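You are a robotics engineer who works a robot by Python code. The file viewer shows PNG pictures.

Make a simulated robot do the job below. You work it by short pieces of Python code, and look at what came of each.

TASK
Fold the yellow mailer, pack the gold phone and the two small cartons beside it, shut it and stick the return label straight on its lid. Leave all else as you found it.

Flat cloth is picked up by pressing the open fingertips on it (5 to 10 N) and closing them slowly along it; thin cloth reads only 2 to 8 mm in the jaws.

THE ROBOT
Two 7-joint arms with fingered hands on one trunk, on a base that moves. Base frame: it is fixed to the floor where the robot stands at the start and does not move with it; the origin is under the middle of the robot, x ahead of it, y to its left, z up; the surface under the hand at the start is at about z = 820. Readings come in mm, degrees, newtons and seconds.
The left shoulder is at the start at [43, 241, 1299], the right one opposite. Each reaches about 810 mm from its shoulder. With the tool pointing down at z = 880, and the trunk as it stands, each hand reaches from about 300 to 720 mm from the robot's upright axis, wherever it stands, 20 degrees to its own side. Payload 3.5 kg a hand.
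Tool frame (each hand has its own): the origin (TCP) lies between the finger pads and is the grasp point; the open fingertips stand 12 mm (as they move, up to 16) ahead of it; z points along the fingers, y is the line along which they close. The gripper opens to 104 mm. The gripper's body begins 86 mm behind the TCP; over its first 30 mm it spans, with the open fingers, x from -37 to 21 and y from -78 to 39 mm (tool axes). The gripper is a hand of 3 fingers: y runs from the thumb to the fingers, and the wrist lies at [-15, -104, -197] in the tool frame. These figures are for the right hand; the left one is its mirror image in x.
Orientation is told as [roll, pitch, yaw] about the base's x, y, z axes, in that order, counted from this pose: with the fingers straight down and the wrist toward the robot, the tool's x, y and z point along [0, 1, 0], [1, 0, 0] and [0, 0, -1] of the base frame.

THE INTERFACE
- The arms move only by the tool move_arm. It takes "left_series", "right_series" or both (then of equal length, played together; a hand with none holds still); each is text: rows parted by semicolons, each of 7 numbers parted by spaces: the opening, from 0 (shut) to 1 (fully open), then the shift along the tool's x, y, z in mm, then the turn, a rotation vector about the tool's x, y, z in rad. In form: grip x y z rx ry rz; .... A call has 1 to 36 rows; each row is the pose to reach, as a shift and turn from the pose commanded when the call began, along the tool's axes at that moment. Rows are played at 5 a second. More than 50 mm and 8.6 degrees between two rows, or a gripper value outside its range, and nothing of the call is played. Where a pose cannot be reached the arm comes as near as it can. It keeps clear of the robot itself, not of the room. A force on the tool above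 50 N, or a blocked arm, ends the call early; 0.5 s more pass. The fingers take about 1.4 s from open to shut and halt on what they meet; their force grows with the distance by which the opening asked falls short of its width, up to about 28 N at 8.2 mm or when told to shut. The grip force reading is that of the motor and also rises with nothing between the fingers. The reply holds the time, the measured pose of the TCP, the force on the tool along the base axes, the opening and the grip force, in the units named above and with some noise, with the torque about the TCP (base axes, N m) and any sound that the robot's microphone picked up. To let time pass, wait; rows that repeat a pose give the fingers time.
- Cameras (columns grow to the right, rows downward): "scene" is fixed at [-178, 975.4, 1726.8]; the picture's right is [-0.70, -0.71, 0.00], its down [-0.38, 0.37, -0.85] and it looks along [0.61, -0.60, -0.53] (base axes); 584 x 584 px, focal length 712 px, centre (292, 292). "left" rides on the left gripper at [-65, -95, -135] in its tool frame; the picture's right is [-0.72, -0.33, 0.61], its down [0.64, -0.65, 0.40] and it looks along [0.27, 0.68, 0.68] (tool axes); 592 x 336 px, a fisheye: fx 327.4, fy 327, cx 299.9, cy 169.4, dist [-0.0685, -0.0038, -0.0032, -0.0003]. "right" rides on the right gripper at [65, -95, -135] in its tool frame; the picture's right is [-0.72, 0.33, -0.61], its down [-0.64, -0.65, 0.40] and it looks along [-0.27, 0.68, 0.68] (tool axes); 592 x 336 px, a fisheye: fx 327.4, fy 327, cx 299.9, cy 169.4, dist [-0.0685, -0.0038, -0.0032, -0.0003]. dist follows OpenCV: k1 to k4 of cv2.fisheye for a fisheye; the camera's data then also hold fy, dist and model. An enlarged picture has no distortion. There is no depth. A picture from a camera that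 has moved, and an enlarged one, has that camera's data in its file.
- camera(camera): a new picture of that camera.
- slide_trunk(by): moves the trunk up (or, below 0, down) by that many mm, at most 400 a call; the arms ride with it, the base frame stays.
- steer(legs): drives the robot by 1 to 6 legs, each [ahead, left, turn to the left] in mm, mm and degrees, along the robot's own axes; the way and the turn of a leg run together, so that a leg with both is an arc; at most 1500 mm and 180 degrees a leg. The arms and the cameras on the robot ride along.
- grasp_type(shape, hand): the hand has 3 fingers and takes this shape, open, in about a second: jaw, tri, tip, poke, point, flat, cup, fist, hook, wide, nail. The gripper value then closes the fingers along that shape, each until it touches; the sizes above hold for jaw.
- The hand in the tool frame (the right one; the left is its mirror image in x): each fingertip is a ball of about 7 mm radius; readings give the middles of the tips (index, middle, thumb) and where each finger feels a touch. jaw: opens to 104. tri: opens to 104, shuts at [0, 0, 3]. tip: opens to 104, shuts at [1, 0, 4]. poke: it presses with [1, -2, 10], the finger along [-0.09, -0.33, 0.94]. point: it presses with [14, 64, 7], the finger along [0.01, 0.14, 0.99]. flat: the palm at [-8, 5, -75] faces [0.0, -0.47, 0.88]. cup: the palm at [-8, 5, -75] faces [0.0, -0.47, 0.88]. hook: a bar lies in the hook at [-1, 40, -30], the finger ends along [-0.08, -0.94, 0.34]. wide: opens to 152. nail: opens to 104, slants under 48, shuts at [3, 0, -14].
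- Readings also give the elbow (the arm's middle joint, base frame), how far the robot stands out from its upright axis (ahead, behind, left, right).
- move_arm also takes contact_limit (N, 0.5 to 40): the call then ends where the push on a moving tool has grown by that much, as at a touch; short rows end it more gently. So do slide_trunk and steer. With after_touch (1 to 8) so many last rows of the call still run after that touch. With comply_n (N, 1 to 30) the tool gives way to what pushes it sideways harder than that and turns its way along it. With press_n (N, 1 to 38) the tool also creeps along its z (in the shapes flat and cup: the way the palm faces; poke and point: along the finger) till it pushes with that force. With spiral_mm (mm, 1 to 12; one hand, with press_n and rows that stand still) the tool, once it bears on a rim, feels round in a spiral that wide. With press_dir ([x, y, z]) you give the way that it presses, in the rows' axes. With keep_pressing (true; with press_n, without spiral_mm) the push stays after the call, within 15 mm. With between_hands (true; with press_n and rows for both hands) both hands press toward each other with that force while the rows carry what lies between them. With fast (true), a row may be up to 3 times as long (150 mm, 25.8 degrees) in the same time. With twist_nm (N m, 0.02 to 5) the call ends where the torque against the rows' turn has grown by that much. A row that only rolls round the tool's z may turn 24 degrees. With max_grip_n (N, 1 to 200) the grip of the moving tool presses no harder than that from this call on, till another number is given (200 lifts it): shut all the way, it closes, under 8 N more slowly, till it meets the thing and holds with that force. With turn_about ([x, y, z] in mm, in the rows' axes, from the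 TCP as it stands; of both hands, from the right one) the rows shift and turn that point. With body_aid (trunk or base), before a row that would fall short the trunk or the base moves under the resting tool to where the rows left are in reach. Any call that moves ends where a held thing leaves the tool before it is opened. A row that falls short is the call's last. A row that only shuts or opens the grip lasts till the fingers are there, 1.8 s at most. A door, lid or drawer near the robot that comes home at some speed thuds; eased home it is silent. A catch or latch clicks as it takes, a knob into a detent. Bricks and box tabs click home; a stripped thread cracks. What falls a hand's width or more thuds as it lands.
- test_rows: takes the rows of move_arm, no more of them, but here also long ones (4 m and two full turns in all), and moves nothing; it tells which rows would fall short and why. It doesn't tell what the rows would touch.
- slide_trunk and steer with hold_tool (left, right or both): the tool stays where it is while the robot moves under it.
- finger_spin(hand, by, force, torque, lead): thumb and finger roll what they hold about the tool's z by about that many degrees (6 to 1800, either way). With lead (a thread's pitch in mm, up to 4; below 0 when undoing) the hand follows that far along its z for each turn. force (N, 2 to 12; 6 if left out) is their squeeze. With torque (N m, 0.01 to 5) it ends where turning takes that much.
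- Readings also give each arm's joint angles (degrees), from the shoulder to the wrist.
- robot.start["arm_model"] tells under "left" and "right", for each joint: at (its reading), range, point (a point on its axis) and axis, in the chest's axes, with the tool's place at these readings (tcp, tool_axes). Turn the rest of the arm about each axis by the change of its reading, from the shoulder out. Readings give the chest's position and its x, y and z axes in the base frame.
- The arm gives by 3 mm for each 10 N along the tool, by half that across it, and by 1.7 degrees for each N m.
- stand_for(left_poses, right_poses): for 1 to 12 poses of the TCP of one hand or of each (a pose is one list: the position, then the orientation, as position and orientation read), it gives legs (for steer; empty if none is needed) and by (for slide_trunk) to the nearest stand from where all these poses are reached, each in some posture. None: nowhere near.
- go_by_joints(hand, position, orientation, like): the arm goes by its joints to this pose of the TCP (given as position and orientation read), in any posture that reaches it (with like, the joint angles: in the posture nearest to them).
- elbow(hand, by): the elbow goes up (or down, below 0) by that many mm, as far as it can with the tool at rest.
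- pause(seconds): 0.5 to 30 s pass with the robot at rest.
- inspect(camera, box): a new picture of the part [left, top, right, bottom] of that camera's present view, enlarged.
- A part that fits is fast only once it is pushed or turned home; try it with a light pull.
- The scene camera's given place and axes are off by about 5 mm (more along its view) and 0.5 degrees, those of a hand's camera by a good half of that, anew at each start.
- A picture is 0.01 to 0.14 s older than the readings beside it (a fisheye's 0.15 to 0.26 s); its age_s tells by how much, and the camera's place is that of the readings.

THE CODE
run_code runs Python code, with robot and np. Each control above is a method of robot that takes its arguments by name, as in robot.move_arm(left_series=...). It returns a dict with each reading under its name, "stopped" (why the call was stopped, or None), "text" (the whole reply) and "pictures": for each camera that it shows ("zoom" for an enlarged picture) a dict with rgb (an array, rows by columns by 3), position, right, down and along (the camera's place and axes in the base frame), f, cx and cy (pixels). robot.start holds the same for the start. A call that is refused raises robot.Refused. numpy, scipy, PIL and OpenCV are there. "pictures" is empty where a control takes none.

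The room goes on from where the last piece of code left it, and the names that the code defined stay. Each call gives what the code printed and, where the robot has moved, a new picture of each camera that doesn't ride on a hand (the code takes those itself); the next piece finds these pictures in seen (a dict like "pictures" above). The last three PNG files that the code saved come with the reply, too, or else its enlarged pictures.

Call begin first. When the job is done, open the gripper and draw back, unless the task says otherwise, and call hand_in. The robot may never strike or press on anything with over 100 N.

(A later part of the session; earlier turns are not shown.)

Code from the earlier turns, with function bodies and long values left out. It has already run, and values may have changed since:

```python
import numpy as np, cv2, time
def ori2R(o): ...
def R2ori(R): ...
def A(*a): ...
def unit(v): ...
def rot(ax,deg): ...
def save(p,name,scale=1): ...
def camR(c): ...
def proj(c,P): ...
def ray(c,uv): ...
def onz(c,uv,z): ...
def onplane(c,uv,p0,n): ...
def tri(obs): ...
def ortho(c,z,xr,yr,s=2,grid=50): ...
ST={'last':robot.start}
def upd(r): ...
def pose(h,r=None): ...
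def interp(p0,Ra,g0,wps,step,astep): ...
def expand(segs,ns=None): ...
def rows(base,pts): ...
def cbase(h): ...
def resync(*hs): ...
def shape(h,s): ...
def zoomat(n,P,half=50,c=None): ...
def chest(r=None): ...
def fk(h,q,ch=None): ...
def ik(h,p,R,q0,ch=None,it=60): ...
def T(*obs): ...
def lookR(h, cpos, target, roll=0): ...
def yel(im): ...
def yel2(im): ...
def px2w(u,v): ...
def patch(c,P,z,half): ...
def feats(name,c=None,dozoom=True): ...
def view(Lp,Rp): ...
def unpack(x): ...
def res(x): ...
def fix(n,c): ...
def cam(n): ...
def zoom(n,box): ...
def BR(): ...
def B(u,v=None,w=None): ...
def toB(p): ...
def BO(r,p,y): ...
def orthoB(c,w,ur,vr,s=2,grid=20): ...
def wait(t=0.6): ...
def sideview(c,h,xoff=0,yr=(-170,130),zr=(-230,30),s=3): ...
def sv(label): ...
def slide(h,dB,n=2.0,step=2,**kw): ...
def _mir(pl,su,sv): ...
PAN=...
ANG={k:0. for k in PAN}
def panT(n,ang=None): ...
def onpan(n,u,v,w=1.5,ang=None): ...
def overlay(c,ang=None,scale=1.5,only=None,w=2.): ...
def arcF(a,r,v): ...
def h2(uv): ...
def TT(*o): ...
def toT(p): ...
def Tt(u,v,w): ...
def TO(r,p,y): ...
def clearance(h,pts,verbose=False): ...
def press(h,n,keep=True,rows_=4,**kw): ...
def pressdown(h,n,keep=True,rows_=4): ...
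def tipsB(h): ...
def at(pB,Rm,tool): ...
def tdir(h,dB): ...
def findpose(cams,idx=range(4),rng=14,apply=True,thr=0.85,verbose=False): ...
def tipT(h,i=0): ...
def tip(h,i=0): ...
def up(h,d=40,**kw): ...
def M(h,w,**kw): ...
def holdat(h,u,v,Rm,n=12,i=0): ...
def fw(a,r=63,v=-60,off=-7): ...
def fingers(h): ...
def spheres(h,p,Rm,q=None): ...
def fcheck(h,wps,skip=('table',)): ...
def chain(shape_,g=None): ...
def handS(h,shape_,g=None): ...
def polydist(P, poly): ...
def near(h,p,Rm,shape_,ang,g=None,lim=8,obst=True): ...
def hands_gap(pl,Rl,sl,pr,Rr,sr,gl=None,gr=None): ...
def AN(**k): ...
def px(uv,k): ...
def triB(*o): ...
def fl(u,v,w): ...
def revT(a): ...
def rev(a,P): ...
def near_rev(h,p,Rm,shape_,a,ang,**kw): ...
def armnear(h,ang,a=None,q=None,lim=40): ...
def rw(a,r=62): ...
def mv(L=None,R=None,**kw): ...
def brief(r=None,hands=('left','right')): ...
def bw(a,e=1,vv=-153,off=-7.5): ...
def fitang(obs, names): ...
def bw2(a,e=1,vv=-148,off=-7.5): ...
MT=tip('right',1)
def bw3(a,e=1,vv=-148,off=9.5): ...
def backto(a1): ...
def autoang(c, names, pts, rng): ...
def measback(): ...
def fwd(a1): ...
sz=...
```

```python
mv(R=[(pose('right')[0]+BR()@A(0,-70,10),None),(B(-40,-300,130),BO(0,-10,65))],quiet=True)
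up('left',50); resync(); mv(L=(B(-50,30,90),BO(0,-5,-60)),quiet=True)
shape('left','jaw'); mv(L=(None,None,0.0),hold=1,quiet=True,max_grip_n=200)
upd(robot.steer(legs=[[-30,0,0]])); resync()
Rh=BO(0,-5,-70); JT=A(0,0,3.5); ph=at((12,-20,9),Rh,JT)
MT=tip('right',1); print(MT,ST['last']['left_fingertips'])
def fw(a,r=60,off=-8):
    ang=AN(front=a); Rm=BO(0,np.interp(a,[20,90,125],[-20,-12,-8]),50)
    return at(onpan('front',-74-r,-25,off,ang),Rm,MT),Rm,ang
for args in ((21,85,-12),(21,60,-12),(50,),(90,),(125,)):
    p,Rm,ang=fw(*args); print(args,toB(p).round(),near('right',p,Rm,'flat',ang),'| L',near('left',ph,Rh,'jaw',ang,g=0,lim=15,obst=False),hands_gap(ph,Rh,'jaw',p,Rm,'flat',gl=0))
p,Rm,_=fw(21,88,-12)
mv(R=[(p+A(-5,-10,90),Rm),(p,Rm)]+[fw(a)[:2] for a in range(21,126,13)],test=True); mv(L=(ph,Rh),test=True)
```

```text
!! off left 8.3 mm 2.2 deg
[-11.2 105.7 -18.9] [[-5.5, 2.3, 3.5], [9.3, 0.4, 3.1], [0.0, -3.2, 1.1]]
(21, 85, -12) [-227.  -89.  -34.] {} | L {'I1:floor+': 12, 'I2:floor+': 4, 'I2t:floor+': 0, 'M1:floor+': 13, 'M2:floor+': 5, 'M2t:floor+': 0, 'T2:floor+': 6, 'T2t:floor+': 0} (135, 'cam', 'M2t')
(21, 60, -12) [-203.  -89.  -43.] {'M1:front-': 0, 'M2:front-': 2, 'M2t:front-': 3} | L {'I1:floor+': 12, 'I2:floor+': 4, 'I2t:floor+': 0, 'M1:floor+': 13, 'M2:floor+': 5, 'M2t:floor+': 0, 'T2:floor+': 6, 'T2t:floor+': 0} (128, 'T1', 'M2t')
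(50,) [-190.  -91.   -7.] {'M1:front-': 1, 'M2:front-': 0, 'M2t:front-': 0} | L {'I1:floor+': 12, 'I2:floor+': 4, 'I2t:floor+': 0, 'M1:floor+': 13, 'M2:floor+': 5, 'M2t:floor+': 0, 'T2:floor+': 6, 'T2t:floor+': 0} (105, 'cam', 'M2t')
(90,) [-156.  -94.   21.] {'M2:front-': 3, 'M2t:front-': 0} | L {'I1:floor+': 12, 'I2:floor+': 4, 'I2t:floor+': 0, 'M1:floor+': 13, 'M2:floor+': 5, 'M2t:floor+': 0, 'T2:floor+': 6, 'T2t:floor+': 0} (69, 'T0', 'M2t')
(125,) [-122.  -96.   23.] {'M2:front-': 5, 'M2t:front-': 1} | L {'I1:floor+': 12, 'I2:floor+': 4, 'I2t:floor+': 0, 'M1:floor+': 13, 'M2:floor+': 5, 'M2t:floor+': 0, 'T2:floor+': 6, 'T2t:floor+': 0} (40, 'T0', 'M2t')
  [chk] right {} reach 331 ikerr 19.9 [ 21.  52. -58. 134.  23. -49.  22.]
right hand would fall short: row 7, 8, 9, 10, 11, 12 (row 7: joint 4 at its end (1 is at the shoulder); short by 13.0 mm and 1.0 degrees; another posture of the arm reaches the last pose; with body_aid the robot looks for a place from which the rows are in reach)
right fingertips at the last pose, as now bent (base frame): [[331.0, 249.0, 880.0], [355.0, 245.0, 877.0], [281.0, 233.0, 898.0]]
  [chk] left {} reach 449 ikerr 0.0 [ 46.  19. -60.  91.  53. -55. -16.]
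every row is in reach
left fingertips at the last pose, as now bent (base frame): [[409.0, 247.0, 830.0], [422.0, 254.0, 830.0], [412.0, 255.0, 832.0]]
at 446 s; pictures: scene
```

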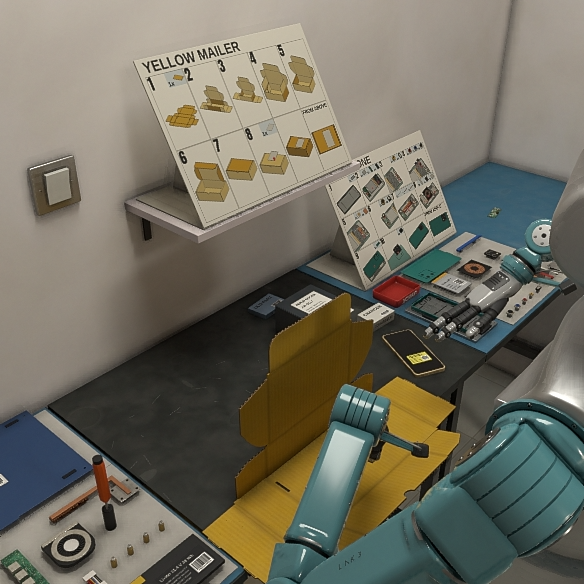

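```python
upd(robot.steer(legs=[[-60,0,0]])); resync()
p,Rm,_=fw(21,90,-12)
path=[(p+A(-5,-10,70),Rm),(p,Rm)]
r=mv(R=path+[fw(a)[:2] for a in range(21,126,13)],test=True)
if 'every row' in r['text']:
    mv(L=(ph+A(0,0,60),Rh),quiet=True)
    mv(L=(ph+A(0,0,8),Rh),quiet=True); mv(L=(ph+A(0,0,-8),Rh),step=3,contact_limit=3,quiet=True); pressdown('left',20); brief(None,('left',))
    mv(R=path,quiet=True); mv(R=fw(21,61,-12)[:2],step=8)
    wait(); sz=zoom('scene',[200,330,454,584]); cl=cam('left'); cr=cam('right'); findpose([sz,cl,cr],idx=[0,1,2,3,6,7,8],rng=10)
    save(np.vstack([overlay(cl),overlay(cr)]),'a.png')
```

```text
[chk] right {} reach 336 ikerr 0.3 [ 21.  44. -46. 123.  36. -52.   6.]
every row is in reach
right fingertips at the last pose, as now bent (base frame): [[329.0, 249.0, 879.0], [353.0, 244.0, 875.0], [280.0, 232.0, 896.0]]
STOPPED: stopped in row 5 (left hand): the force on the tool changed by as much as was asked; the commanded pose now li
L pB [12.0, -21.3, 14.1] oB [0.0, -5.3, -69.8] F [-0.4, 1.0, 1.0] op 0.0 gf 28.0 q [51, 12, -56, 74, 61, -55, -28] touch None
L pB [11.6, -22.0, 13.6] oB [0.0, -5.6, -69.8] F [-3.8, 2.87, 13.82] op 0.0 gf 27.8 q [51, 12, -56, 73, 61, -54, -29] touch None
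R pB [-203.4, -90.0, -41.2] oB [-0.1, -19.8, 50.1] F [-0.7, -1.1, 0.1] op 0.0 gf 0.0 q [-4, 46, -44, 121, 19, -23, 5] touch [None, [-12.7, 96.1, -39.0], None]
shift [-3.1  3. ] turn -0.67 ids [0. 3. 6. 8. 3. 8.] of 6 res [1.4 0.8 1.4 0.5 1.4 1.8]
box T [-149.1    2.     0. ] 2.85
at 457 s; pictures: scene, a.png
```

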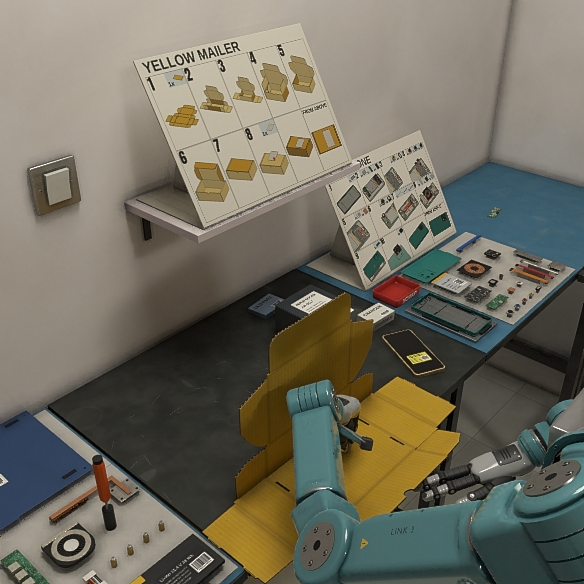

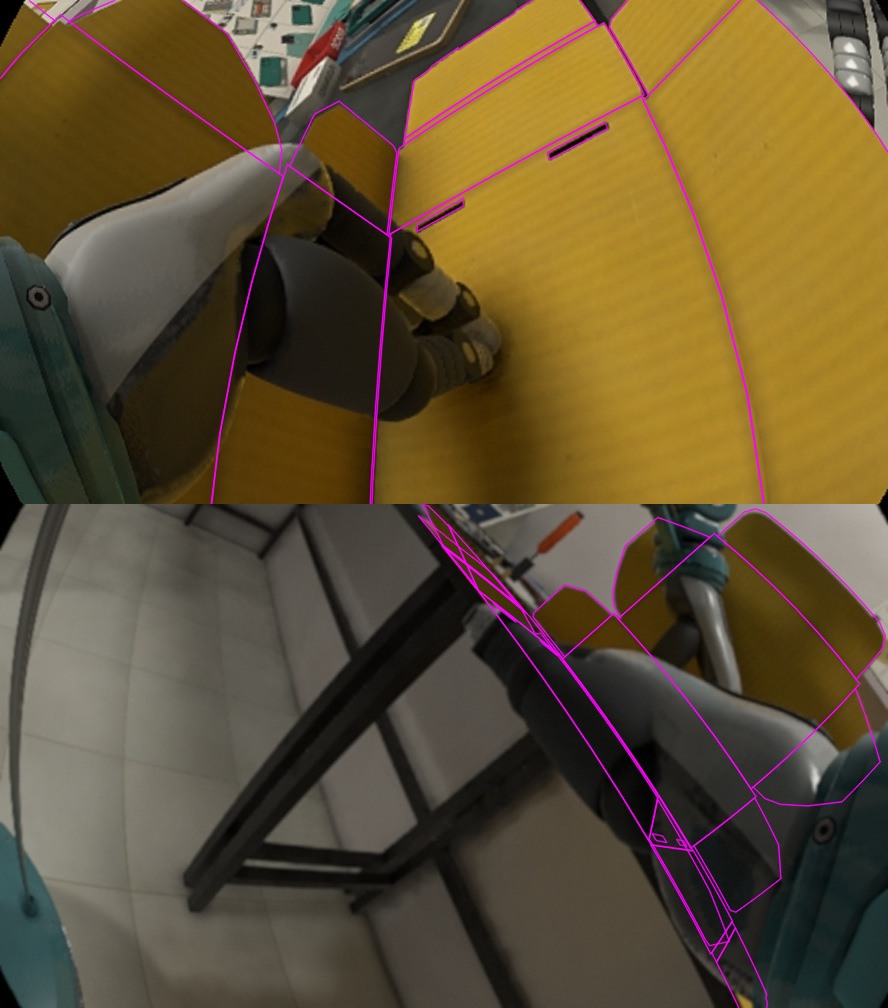

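```python
mv(R=[fw(a)[:2] for a in range(25,91,5)],hold=3); brief(None,('left',))
wait(); cl=cam('left'); a=overlay(cl,AN(front=90))
mv(R=[fw(a)[:2] for a in range(95,126,5)],hold=3); brief(None,('left',))
wait(); cl=cam('left'); b=overlay(cl,AN(front=125))
save(np.vstack([a,b]),'a.png'); sz=zoom('scene',[200,330,454,584]); save(overlay(sz,AN(front=125)),'b.png')
```

```text
R pB [-157.4, -93.7, 22.9] oB [-0.2, -12.1, 50.4] F [-2.71, 0.21, -0.24] op 0.0 gf 0.0 q [10, 45, -43, 130, 29, -48, 8] touch [None, [-15.0, 117.0, -21.8], None]
L pB [15.1, -24.3, 14.2] oB [0.0, -5.8, -69.3] F [-2.74, 3.06, 20.66] op 0.0 gf 27.6 q [51, 12, -56, 73, 61, -54, -30] touch None
R pB [-121.3, -96.1, 26.3] oB [-0.3, -8.5, 50.4] F [-3.27, 0.05, 1.55] op 0.0 gf 0.1 q [19, 42, -44, 124, 35, -54, 5] touch [None, [-14.2, 114.6, -17.9], None]
L pB [15.1, -24.3, 14.2] oB [0.0, -5.8, -69.3] F [-2.61, 3.13, 19.99] op 0.0 gf 28.3 q [51, 12, -56, 72, 61, -54, -30] touch None
at 464 s; pictures: scene, a.png, b.png
```

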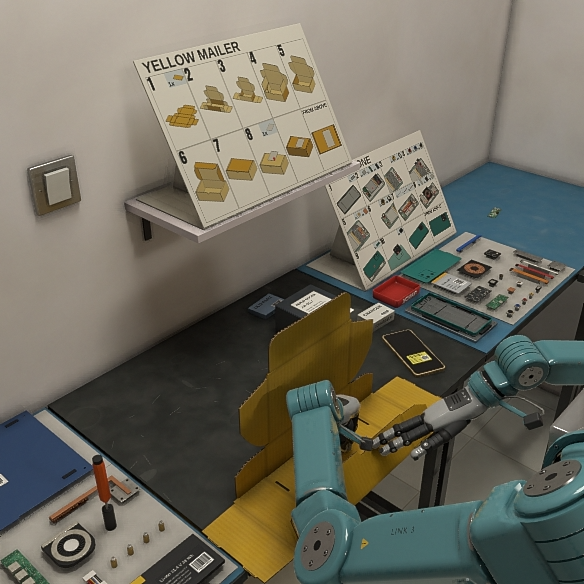

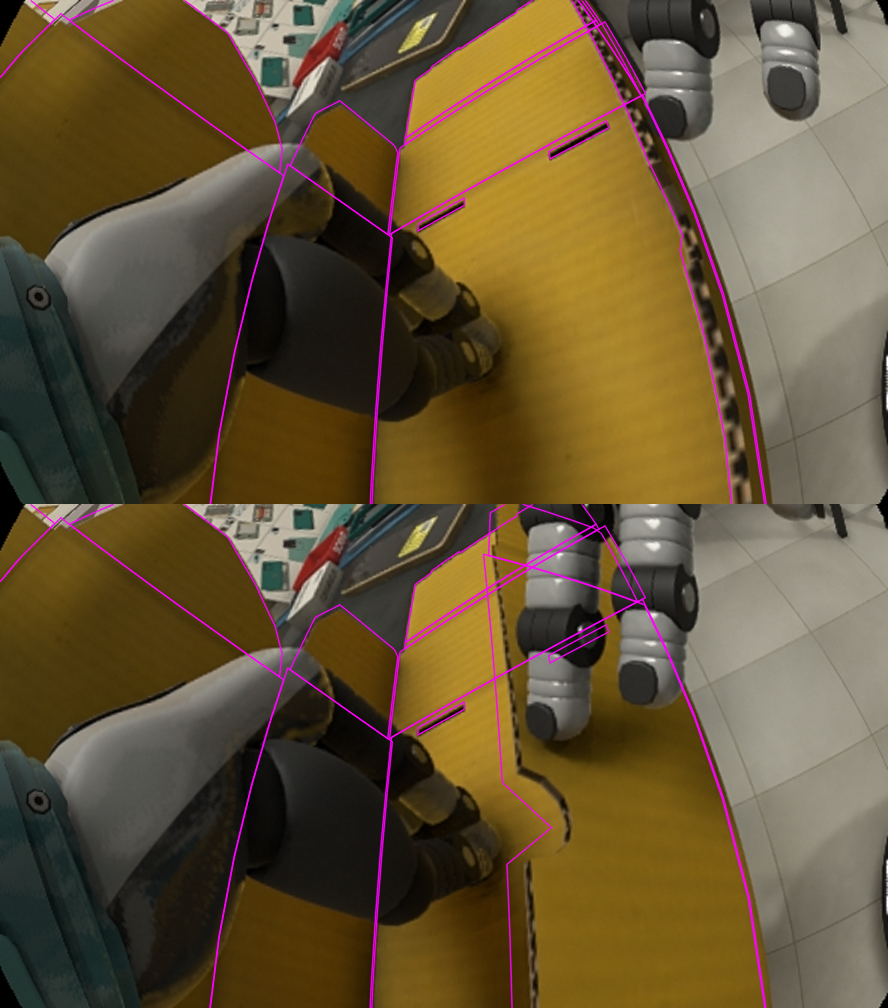

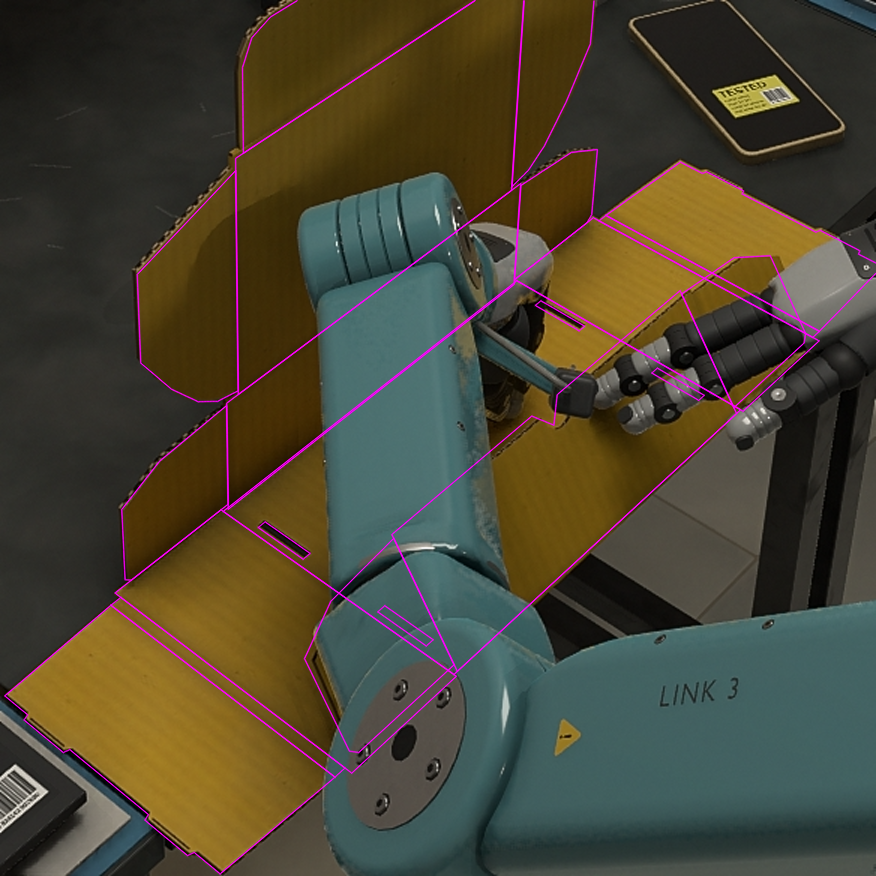

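```python
mv(R=[fw(a)[:2] for a in (128,131)],hold=4)
mv(R=[fw(a)[:2] for a in range(126,74,-5)],quiet=True)
wait(1); cl=cam('left'); save(overlay(cl,AN(front=90),2),'a.png'); sz=zoom('scene',[200,330,454,584]); save(overlay(sz,AN(front=90)),'b.png')
```

```text
R pB [-116.9, -95.7, 22.6] oB [-0.4, -8.5, 50.6] F [-3.2, 0.8, 0.99] op 0.0 gf 0.0 q [20, 42, -44, 123, 36, -54, 4] touch [None, [-15.4, 113.6, -18.5], None]
at 470 s; pictures: scene, a.png, b.png
```

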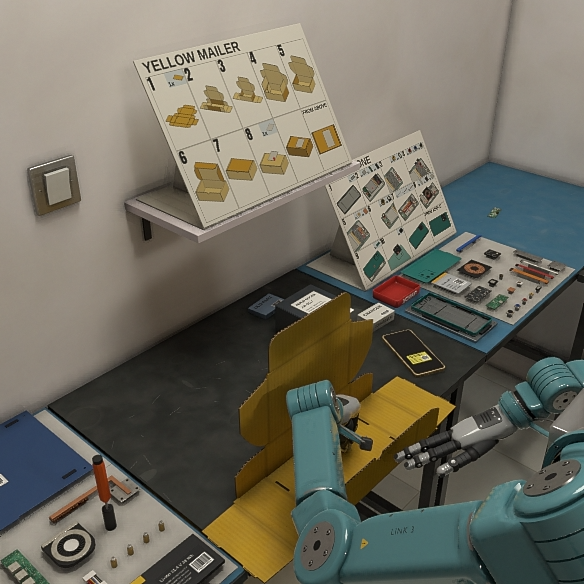

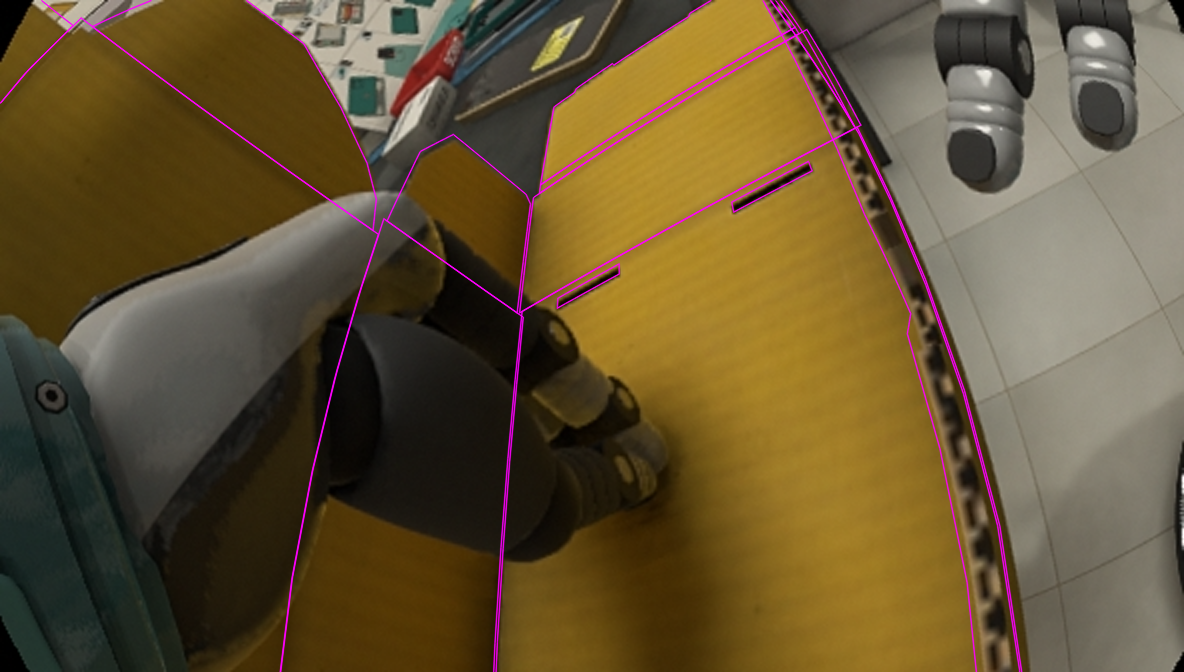

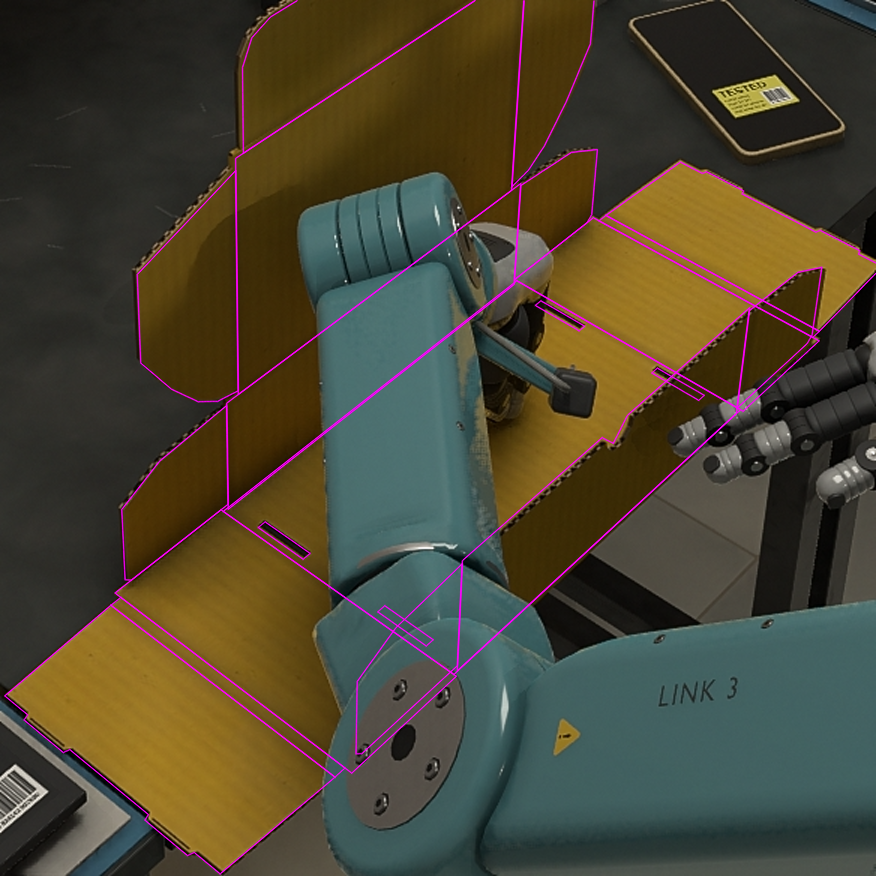

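```python
mv(R=[fw(a)[:2] for a in list(range(85,136,6))+[136]],hold=3)
mv(R=[fw(a)[:2] for a in range(130,69,-6)],quiet=True)
wait(1); cl=cam('left'); save(overlay(cl,AN(front=90),2),'a.png'); ANG['front']=91
p,Rm=pose('right'); mv(R=[(p+BR()@A(0,-60,20),None),(B(-120,-260,120),BO(0,-10,65))],quiet=True)
up('left',110); resync()
mv(L=(B(-60,60,130),BO(0,-5,-65)),quiet=True)
upd(robot.steer(legs=[[85,0,0]])); resync()
shape('right','point'); wait(); PT=tip('right'); print(PT)
def earpose(h,name,a,r=58,off=-7.5,w=20,yaw=None,pit=-15):
    su=-1 if name[3]=='F' else 1; sv=1 if name[4]=='L' else -1
    ang=AN(**{name:a})
    if yaw is None: yaw=np.interp(a,[0,130],[70,100]) if su<0 else np.interp(a,[0,130],[92,70])
    Rm=BO(0,pit,-sv*yaw); t=A(14.5*(1 if h=='right' else -1),62.5,0.7)
    return at(onpan(name,su*(74+w),sv*(113+r),off,ang),Rm,t),Rm,ang
Rh=BO(0,-5,-70); ph=at((10,25,9),Rh,JT)
for nm in ('earFR','earBR'):
    for a in (0,45,90,135):
        p,Rm,ang=earpose('right',nm,a); print(nm,a,near('right',p,Rm,'point',ang,lim=10),'| L',{k:v for k,v in near('left',ph,Rh,'jaw',ang,g=0,lim=15,obst=False).items() if 'floor' not in k},hands_gap(ph,Rh,'jaw',p,Rm,'point',gl=0))
    mv(R=[earpose('right',nm,a)[:2] for a in range(0,136,15)],test=True)
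```

```text
R pB [-111.5, -97.5, 17.2] oB [0.0, -8.3, 50.6] F [-3.74, 0.12, 0.91] op 0.0 gf 0.1 q [20, 41, -45, 121, 37, -53, 3] touch [None, [-13.2, 108.4, -15.4], None]
!! off left 11.8 mm 0.8 deg
[13.  58.8  3.4]
earFR 0 {'I0:earFR-': 3, 'I1:earFR-': -1, 'I2:earFR-': 0, 'I2t:earFR-': 0} | L {} (186, 'I0', 'I2t')
earFR 45 {'I1:earFR-': 2, 'I2:earFR-': 1, 'I2t:earFR-': 0} | L {} (160, 'I0', 'I2t')
earFR 90 {'I1:earFR-': 3, 'I2:earFR-': 1, 'I2t:earFR-': 0} | L {} (118, 'I0', 'I2t')
earFR 135 {'I1:earFR-': 3, 'I2:earFR-': 1, 'I2t:earFR-': 0} | L {} (80, 'I0', 'I1')
  [chk] right {} reach 467 ikerr 0.3 [ 42.  41. -53.  85. 104. -67. -81.]
every row is in reach
right fingertips at the last pose, as now bent (base frame): [[375.0, 192.0, 837.0], [415.0, 119.0, 879.0], [379.0, 157.0, 859.0]]
earBR 0 {'I0:earBR-': 4, 'I1:earBR-': 1, 'I2:earBR-': 1, 'I2t:earBR-': 0} | L {} (167, 'M0', 'I2t')
earBR 45 {'I1:earBR-': 3, 'I2:earBR-': 1, 'I2t:earBR-': 0} | L {} (149, 'M0', 'I2t')
earBR 90 {'I1:earBR-': 4, 'I2:earBR-': 1, 'I2t:earBR-': 0} | L {} (112, 'M0', 'I2t')
earBR 135 {'I1:earBR-': 2, 'I2:earBR-': 1, 'I2t:earBR-': 0} | L {} (69, 'M0', 'I2t')
  [chk] right {} reach 553 ikerr 0.2 [ 32.  47. -49. 100.  87. -42. -49.]
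every row is in reach
right fingertips at the last pose, as now bent (base frame): [[426.0, 194.0, 838.0], [425.0, 111.0, 880.0], [412.0, 161.0, 859.0]]
at 485 s; pictures: scene, a.png
```

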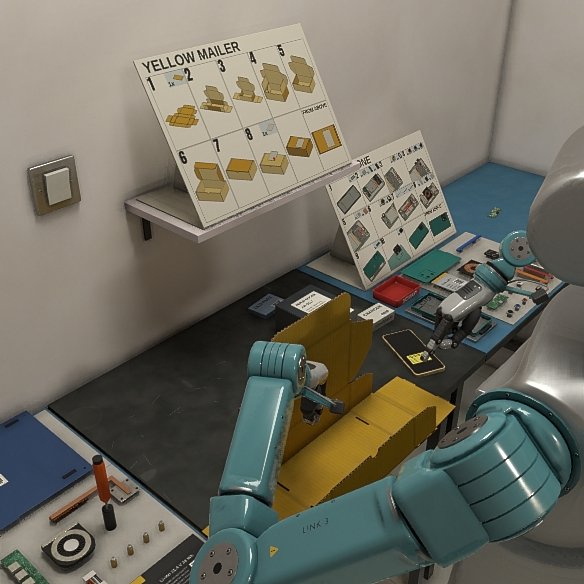

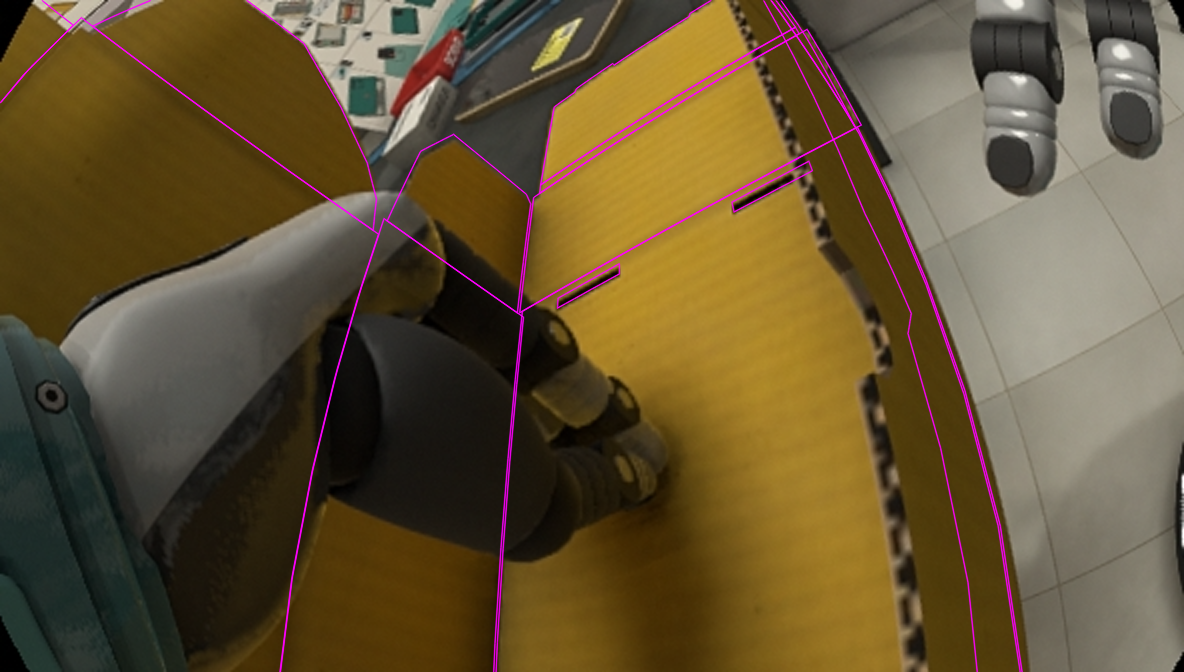

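```python
ANG['front']=94
def holdj(h,u,v,Rm,n=20):
    p=at((u,v,9),Rm,JT); M(h,[(p+A(0,0,100),Rm),(p+A(0,0,10),Rm)],quiet=True)
    M(h,(p+A(0,0,-8),Rm),step=3,contact_limit=3,quiet=True); pressdown(h,n); brief(None,(h,))
holdj('left',10,25,Rh)
p,Rm,_=earpose('right','earFR',0,off=-22)
mv(R=[(p+A(0,0,80),Rm),(p,Rm)],quiet=True)
wait(); cl=cam('left'); cr=cam('right'); sz=zoom('scene',[200,330,454,584]); findpose([sz,cl,cr],idx=[0,1,2,3,8],rng=10)
mv(R=[earpose('right','earFR',a)[:2] for a in range(0,61,6)],hold=3)
wait(); save(np.vstack([overlay(cam('left'),AN(earFR=60)),overlay(cam('right'),AN(earFR=60))]),'a.png')
```

```text
STOPPED: stopped in row 5 (left hand): the force on the tool changed by as much as was asked; the commanded pose now li
L pB [11.7, 23.7, 15.2] oB [0.3, -5.2, -70.0] F [-0.1, -0.5, 1.1] op 0.0 gf 28.7 q [40, 28, -56, 102, 54, -57, -18] touch None
L pB [11.8, 23.4, 14.8] oB [0.3, -5.8, -70.2] F [-1.28, 2.44, 14.26] op 0.0 gf 27.5 q [39, 28, -56, 101, 55, -56, -18] touch None
shift [ 0.6 -0.7] turn 0.06 ids [2. 8. 2. 8.] of 5 res [0.4 0.4 0.9 0.2]
box T [-148.5    1.3    0. ] 2.91
R pB [-18.5, -213.1, 4.5] oB [0.0, -14.9, 83.8] F [-0.31, -0.68, 0.17] op 0.0 gf 0.0 q [31, 56, -48, 95, 110, -53, -79] touch [[9.8, 69.8, 5.2], None, None]
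at 496 s; pictures: scene, a.png
```

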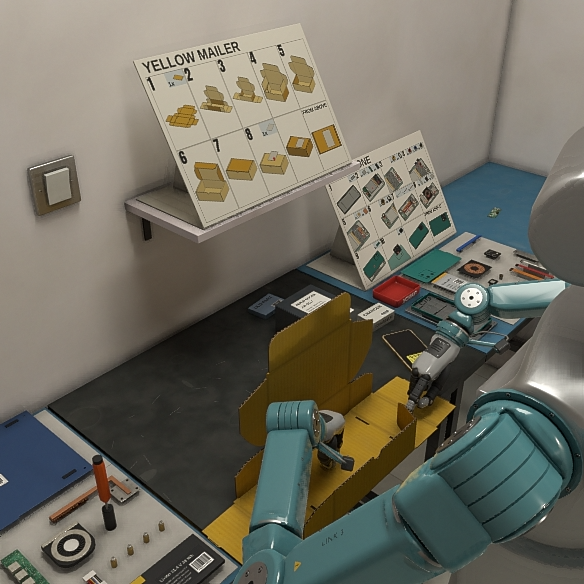

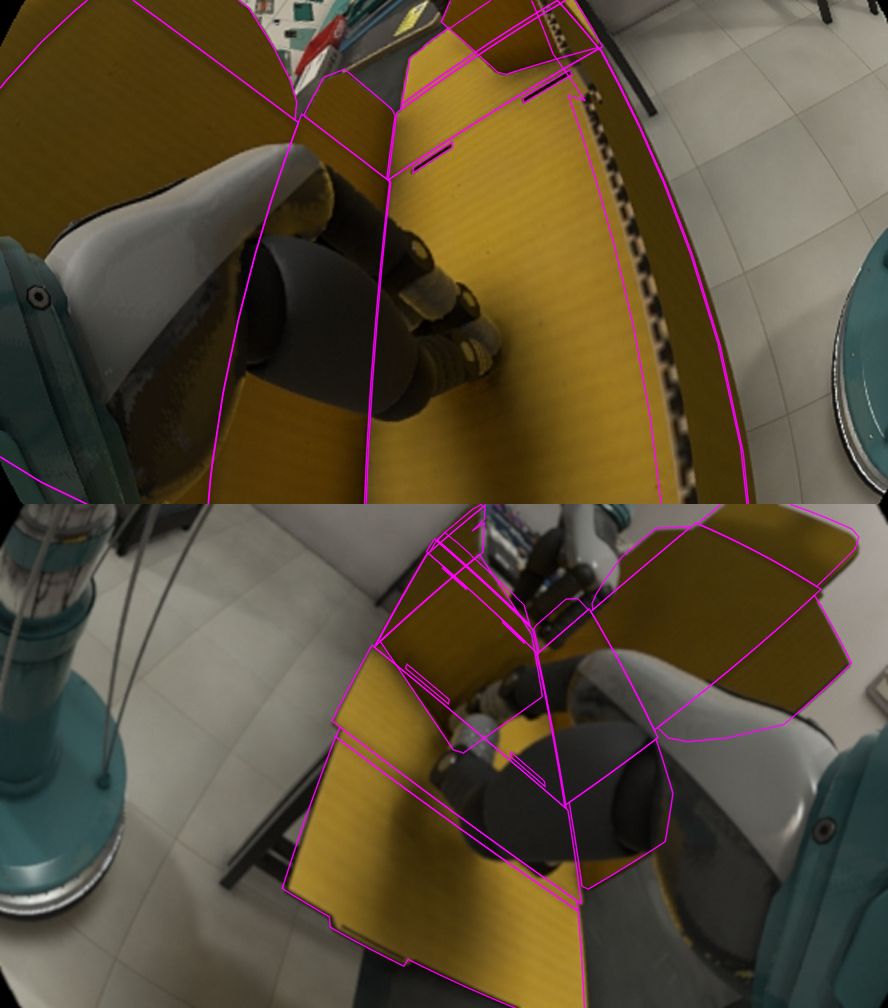

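```python
ANG['front']=91.5
mv(R=[earpose('right','earFR',a)[:2] for a in list(range(66,139,6))],hold=3)
mv(R=[earpose('right','earFR',a)[:2] for a in range(130,69,-10)],quiet=True)
wait(1); a=overlay(cam('left'),AN(earFR=95))
p,Rm,_=earpose('right','earBR',0,r=90,off=-20)
mv(R=[(pose('right')[0]+BR()@A(0,-60,10),None),(p,Rm),earpose('right','earBR',0,off=-18)[:2]],quiet=True)
mv(R=[earpose('right','earBR',a)[:2] for a in range(0,61,6)],hold=3)
wait(); b=overlay(cam('left'),AN(earFR=95,earBR=60)); save(np.vstack([a,b]),'a.png'); save(overlay(zoom('scene',[220,280,454,514]),AN(earFR=95,earBR=60)),'b.png')
```

```text
R pB [-3.4, -132.8, 4.6] oB [-0.3, -15.0, 99.9] F [0.54, -0.91, -0.39] op 96.0 gf 0.0 q [42, 41, -54, 86, 104, -66, -81] touch [[18.0, 68.5, 4.8], None, None]
R pB [34.6, -212.3, 5.7] oB [0.1, -14.9, 81.8] F [0.77, -0.55, 0.29] op 96.0 gf 0.1 q [38, 49, -48, 83, 109, -59, -78] touch [[18.6, 66.9, 5.6], None, None]
at 509 s; pictures: scene, a.png, b.png
```

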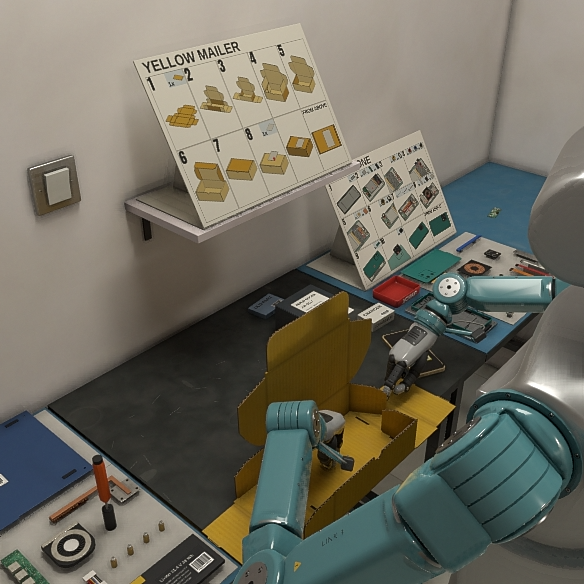

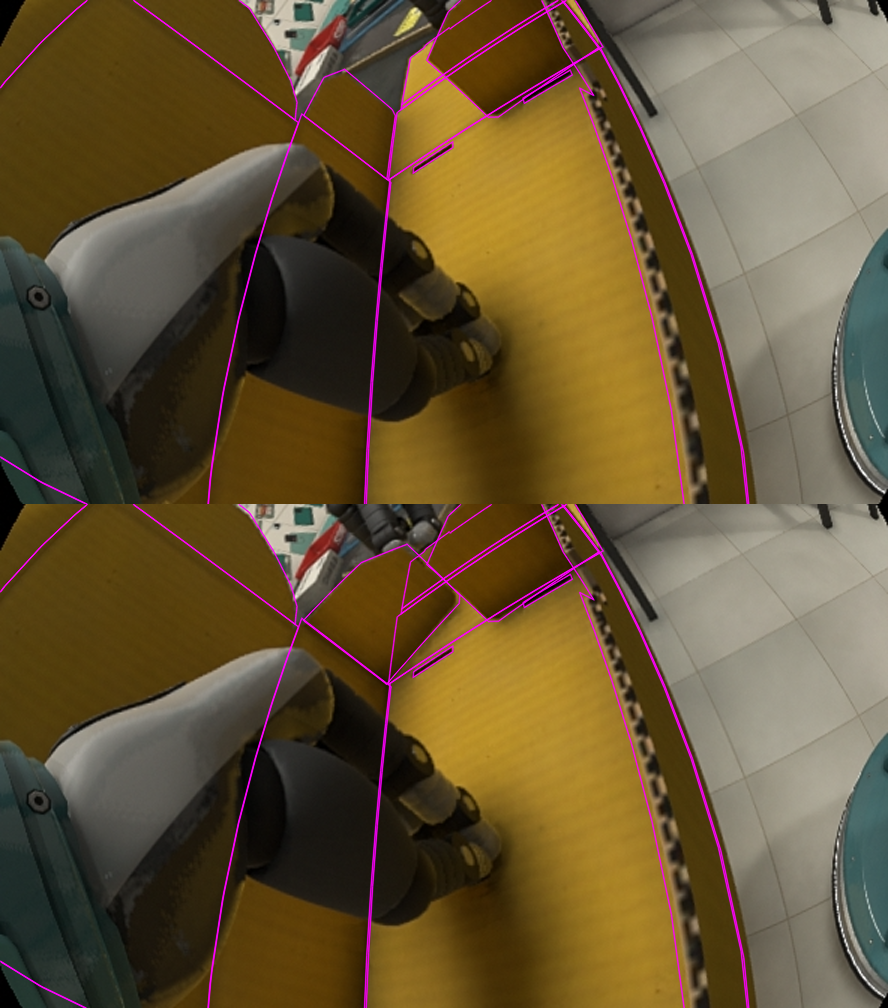

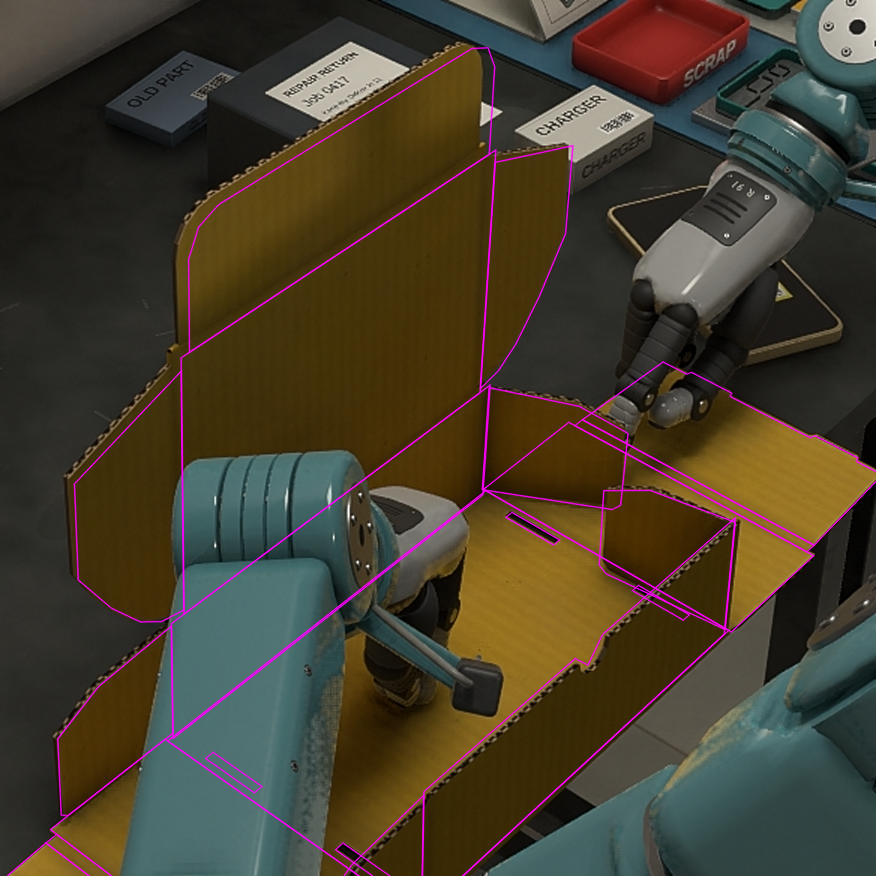

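```python
ANG.update(earFR=95,front=91,back=89.5)
def epB(h,a): return earpose(h,'earBR' if h=='right' else 'earBL',a,r=56,yaw=np.interp(a,[0,60,138],[92,84,90]))
for a in (80,100,120,138):
    p,Rm,ang=epB('right',a); print(a,near('right',p,Rm,'point',ang,lim=14))
mv(R=[epB('right',a)[:2] for a in list(range(66,139,6))],hold=3)
mv(R=[epB('right',a)[:2] for a in range(130,69,-10)],quiet=True)
mv(R=[(pose('right')[0]+BR()@A(0,-40,30),None)],quiet=True)
wait(1); ANG['earBR']=95; save(overlay(cam('left'),scale=2),'a.png'); save(overlay(zoom('scene',[220,280,454,514])),'b.png')
```

```text
80 {'I1:earBR-': 4, 'I2:earBR-': 1, 'I2t:earBR-': 0, 'I2t:sideR+': 13}
100 {'I2t:floor+': 13, 'I1:earBR-': 3, 'I2:earBR-': 1, 'I2t:earBR-': 0, 'I2t:sideR+': 13}
120 {'I2t:floor+': 13, 'I0:earBR-': 12, 'I1:earBR-': 2, 'I2:earBR-': 1, 'I2t:earBR-': 0}
138 {'I2t:floor+': 12, 'M0:back+': 13, 'I0:earBR-': 8, 'I1:earBR-': 1, 'I2:earBR-': 1, 'I2t:earBR-': 0, 'M0:earBR-': 11, 'M0:dustR+': 12, 'palm:dustR+': 5}
R pB [43.1, -138.5, 5.5] oB [-0.1, -15.0, 90.1] F [-0.52, -1.15, -0.04] op 0.1 gf 0.1 q [44, 38, -52, 79, 103, -63, -77] touch [[9.7, 69.2, 4.8], None, None]
at 516 s; pictures: scene, a.png, b.png
```

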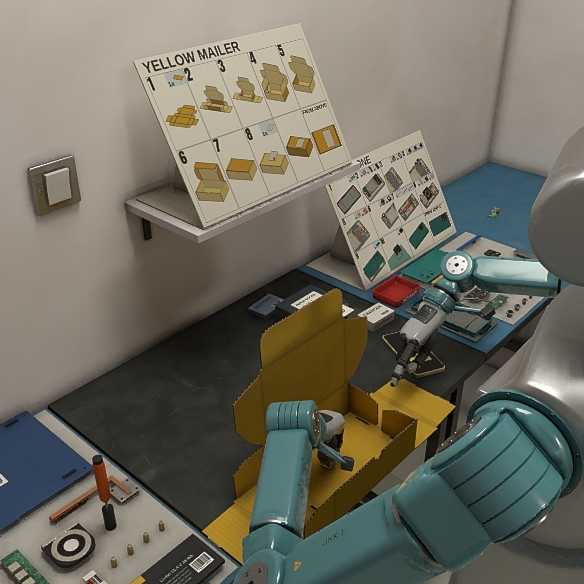

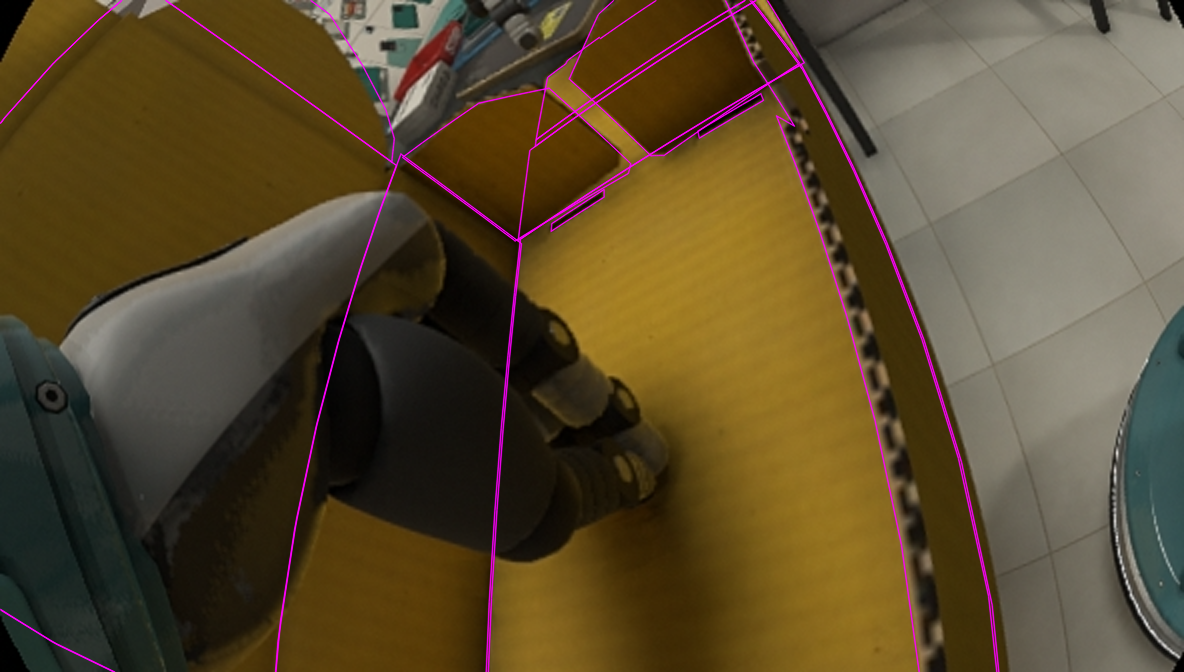

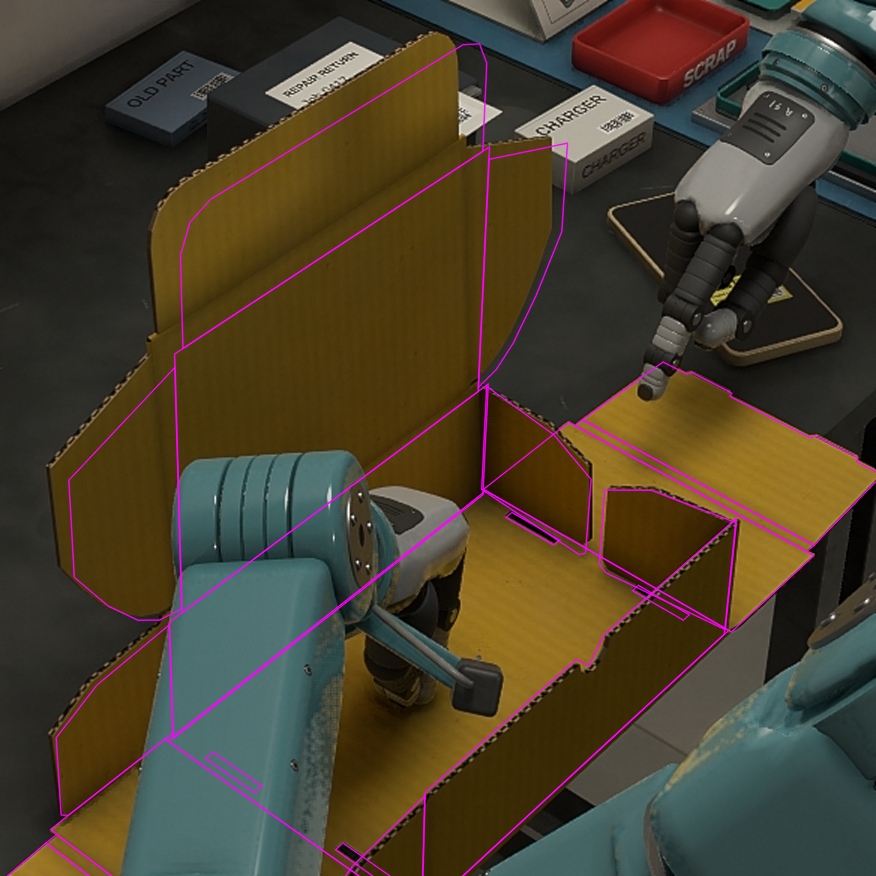

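```python
sz=zoom('scene',[200,250,420,510])
x,s=autoang(sz,['back'],[('earBL',((85,183),(125,183)),(0,1)),('dustL',((212,167.5),(258,167.5)),(0,1)),('dustL',((263,163),(281,111)),(.95,.33)),('tuck',((356,80),(356,10)),(1,0))],[np.arange(70,100,1.)]); print(x,s); ANG.update(back=x[0],earBR=92)
mv(R=[(B(-20,-290,110),BO(0,-10,70))],quiet=True)
shape('right','flat'); wait(); print(ST['last']['right_fingertips'])
def sideang(S,a,b): return AN(**{'side'+S:a,'top'+S:b/2,'inner'+S:b/2})
def touchfit(h,shape_,Rm,ang,name,u,v,tool,sgn=-1,g=None,gap=0,only='IM'):
    # put the tool point over (u,v) of the panel and back it off along the normal till the fingers just touch
    Rp,tp=panT(name,ang); n=BR()@Rp[:,2]*sgn; p=at(onpan(name,u,v,1,ang),Rm,tool)+n*40
    S=[s for s in handS(h,shape_,g) if s[2][0] in only]; C0=np.array([Rm@c for c,r,k in S]); rr=np.array([s[1] for s in S])
    for _ in range(30):
        d=(polydist((toB(p+C0)-tp)@Rp,PAN[name][3])[0]-rr).min()-gap
        p=p-n*d
        if abs(d)<.1: break
    return p
def shovel(h,a,b,u=None,gap=0,r=45):
    S='R' if h=='right' else 'L'; sv=-1 if h=='right' else 1
    ang=sideang(S,a,b); tot=a+b
    if u is None: u=np.interp(tot,[0,25,60,150,200],[-56,-56,-40,-35,-20])
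    Rm=BO(0,np.interp(tot,[0,100,150,200],[-18,-15,-5,15]),-sv*np.interp(tot,[0,100,200],[12,15,25]))
    return touchfit(h,'flat',Rm,ang,'inner'+S,u,sv*(194.5+r),A(-11*sv,93,-20),gap=gap),Rm,ang
SEQ=[(0,0),(8,6),(16,12),(25,18),(35,20),(45,20),(55,20),(65,20),(75,20),(83,20),(90,20),(90,30),(90,40),(90,50),(90,60),(90,70),(90,80),(90,90),(90,100),(90,110)]
for a,b in SEQ[::2]+[SEQ[-1]]:
    p,Rm,ang=shovel('right',a,b); print(a,b,toB(p).round(),near('right',p,Rm,'flat',ang,lim=8),hands_gap(*pose('left'),'jaw',p,Rm,'flat',gl=0))
p,Rm,_=shovel('right',0,0,gap=3); pre=p+BR()@A(-35,0,0)
mv(R=[(pre+A(0,0,80),Rm),(pre,Rm)]+[shovel('right',a,b)[:2] for a,b in SEQ],test=True)
```

```text
[85.8] 2.8
[[11.9, 95.4, -24.7], [-11.1, 106.6, -20.1], [39.5, 56.3, -46.5]]
0 0 [-134. -267.  -73.] {'M0:innerR-': 6, 'M1:innerR-': 0, 'M2t:table': 0} (245, 'I1', 'T2t')
16 12 [-133. -267.  -14.] {'I1:innerR-': 0, 'I2:innerR-': 3, 'I2t:innerR-': 5, 'M1:innerR-': 4, 'M2:innerR-': 8} (235, 'palm', 'T2t')
35 20 [-121. -245.   33.] {'I0:innerR-': 4, 'I1:innerR-': 0, 'I2:innerR-': 2, 'I2t:innerR-': 2} (205, 'palm', 'T2t')
55 20 [-118. -212.   63.] {'I0:innerR-': 6, 'I1:innerR-': 1, 'I2:innerR-': 1, 'I2t:innerR-': 0} (171, 'palm', 'I2t')
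75 20 [-117. -172.   80.] {'I1:innerR-': 4, 'I2:innerR-': 2, 'I2t:innerR-': 0} (134, 'palm', 'I2t')
90 20 [-117. -142.   85.] {'I1:innerR-': 6, 'I2:innerR-': 2, 'I2t:innerR-': 0} (105, 'palm', 'I2t')
90 40 [-117. -129.   85.] {'I2:innerR-': 3, 'I2t:innerR-': 0} (89, 'palm', 'I2t')
90 60 [-117. -120.   81.] {'I2:innerR-': 4, 'I2t:innerR-': 0} (75, 'palm', 'I2t')
90 80 [-112. -114.   80.] {'I2:innerR-': 4, 'I2t:innerR-': 0, 'M2:innerR-': 7, 'M2t:innerR-': 2} (63, 'palm', 'I2t')
90 100 [-105. -113.   82.] {'I2t:innerR-': 5, 'M2:innerR-': 4, 'M2t:innerR-': 0} (57, 'palm', 'I2t')
90 110 [-101. -113.   83.] {'M2:innerR-': 4, 'M2t:innerR-': 0} (56, 'palm', 'I2t')
  [chk] right {} reach 353 ikerr 44.6 [   5.    2.  -37.  140.  164.  115. -172.]
right hand would fall short: row 23, 24, 25, 26, 27, 28, 29, 30, 31, 32, 33, 34, 35, 36 (row 23: joint 4 at its end (1 is at the shoulder); short by 15.0 mm and 0.0 degrees; another posture of the arm reaches the last pose; with body_aid the robot looks for a place from which the rows are in reach)
right fingertips at the last pose, as now bent (base frame): [[385.0, 212.0, 902.0], [403.0, 196.0, 895.0], [343.0, 222.0, 934.0]]
at 519 s; pictures: scene, 607_zoom.png
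```

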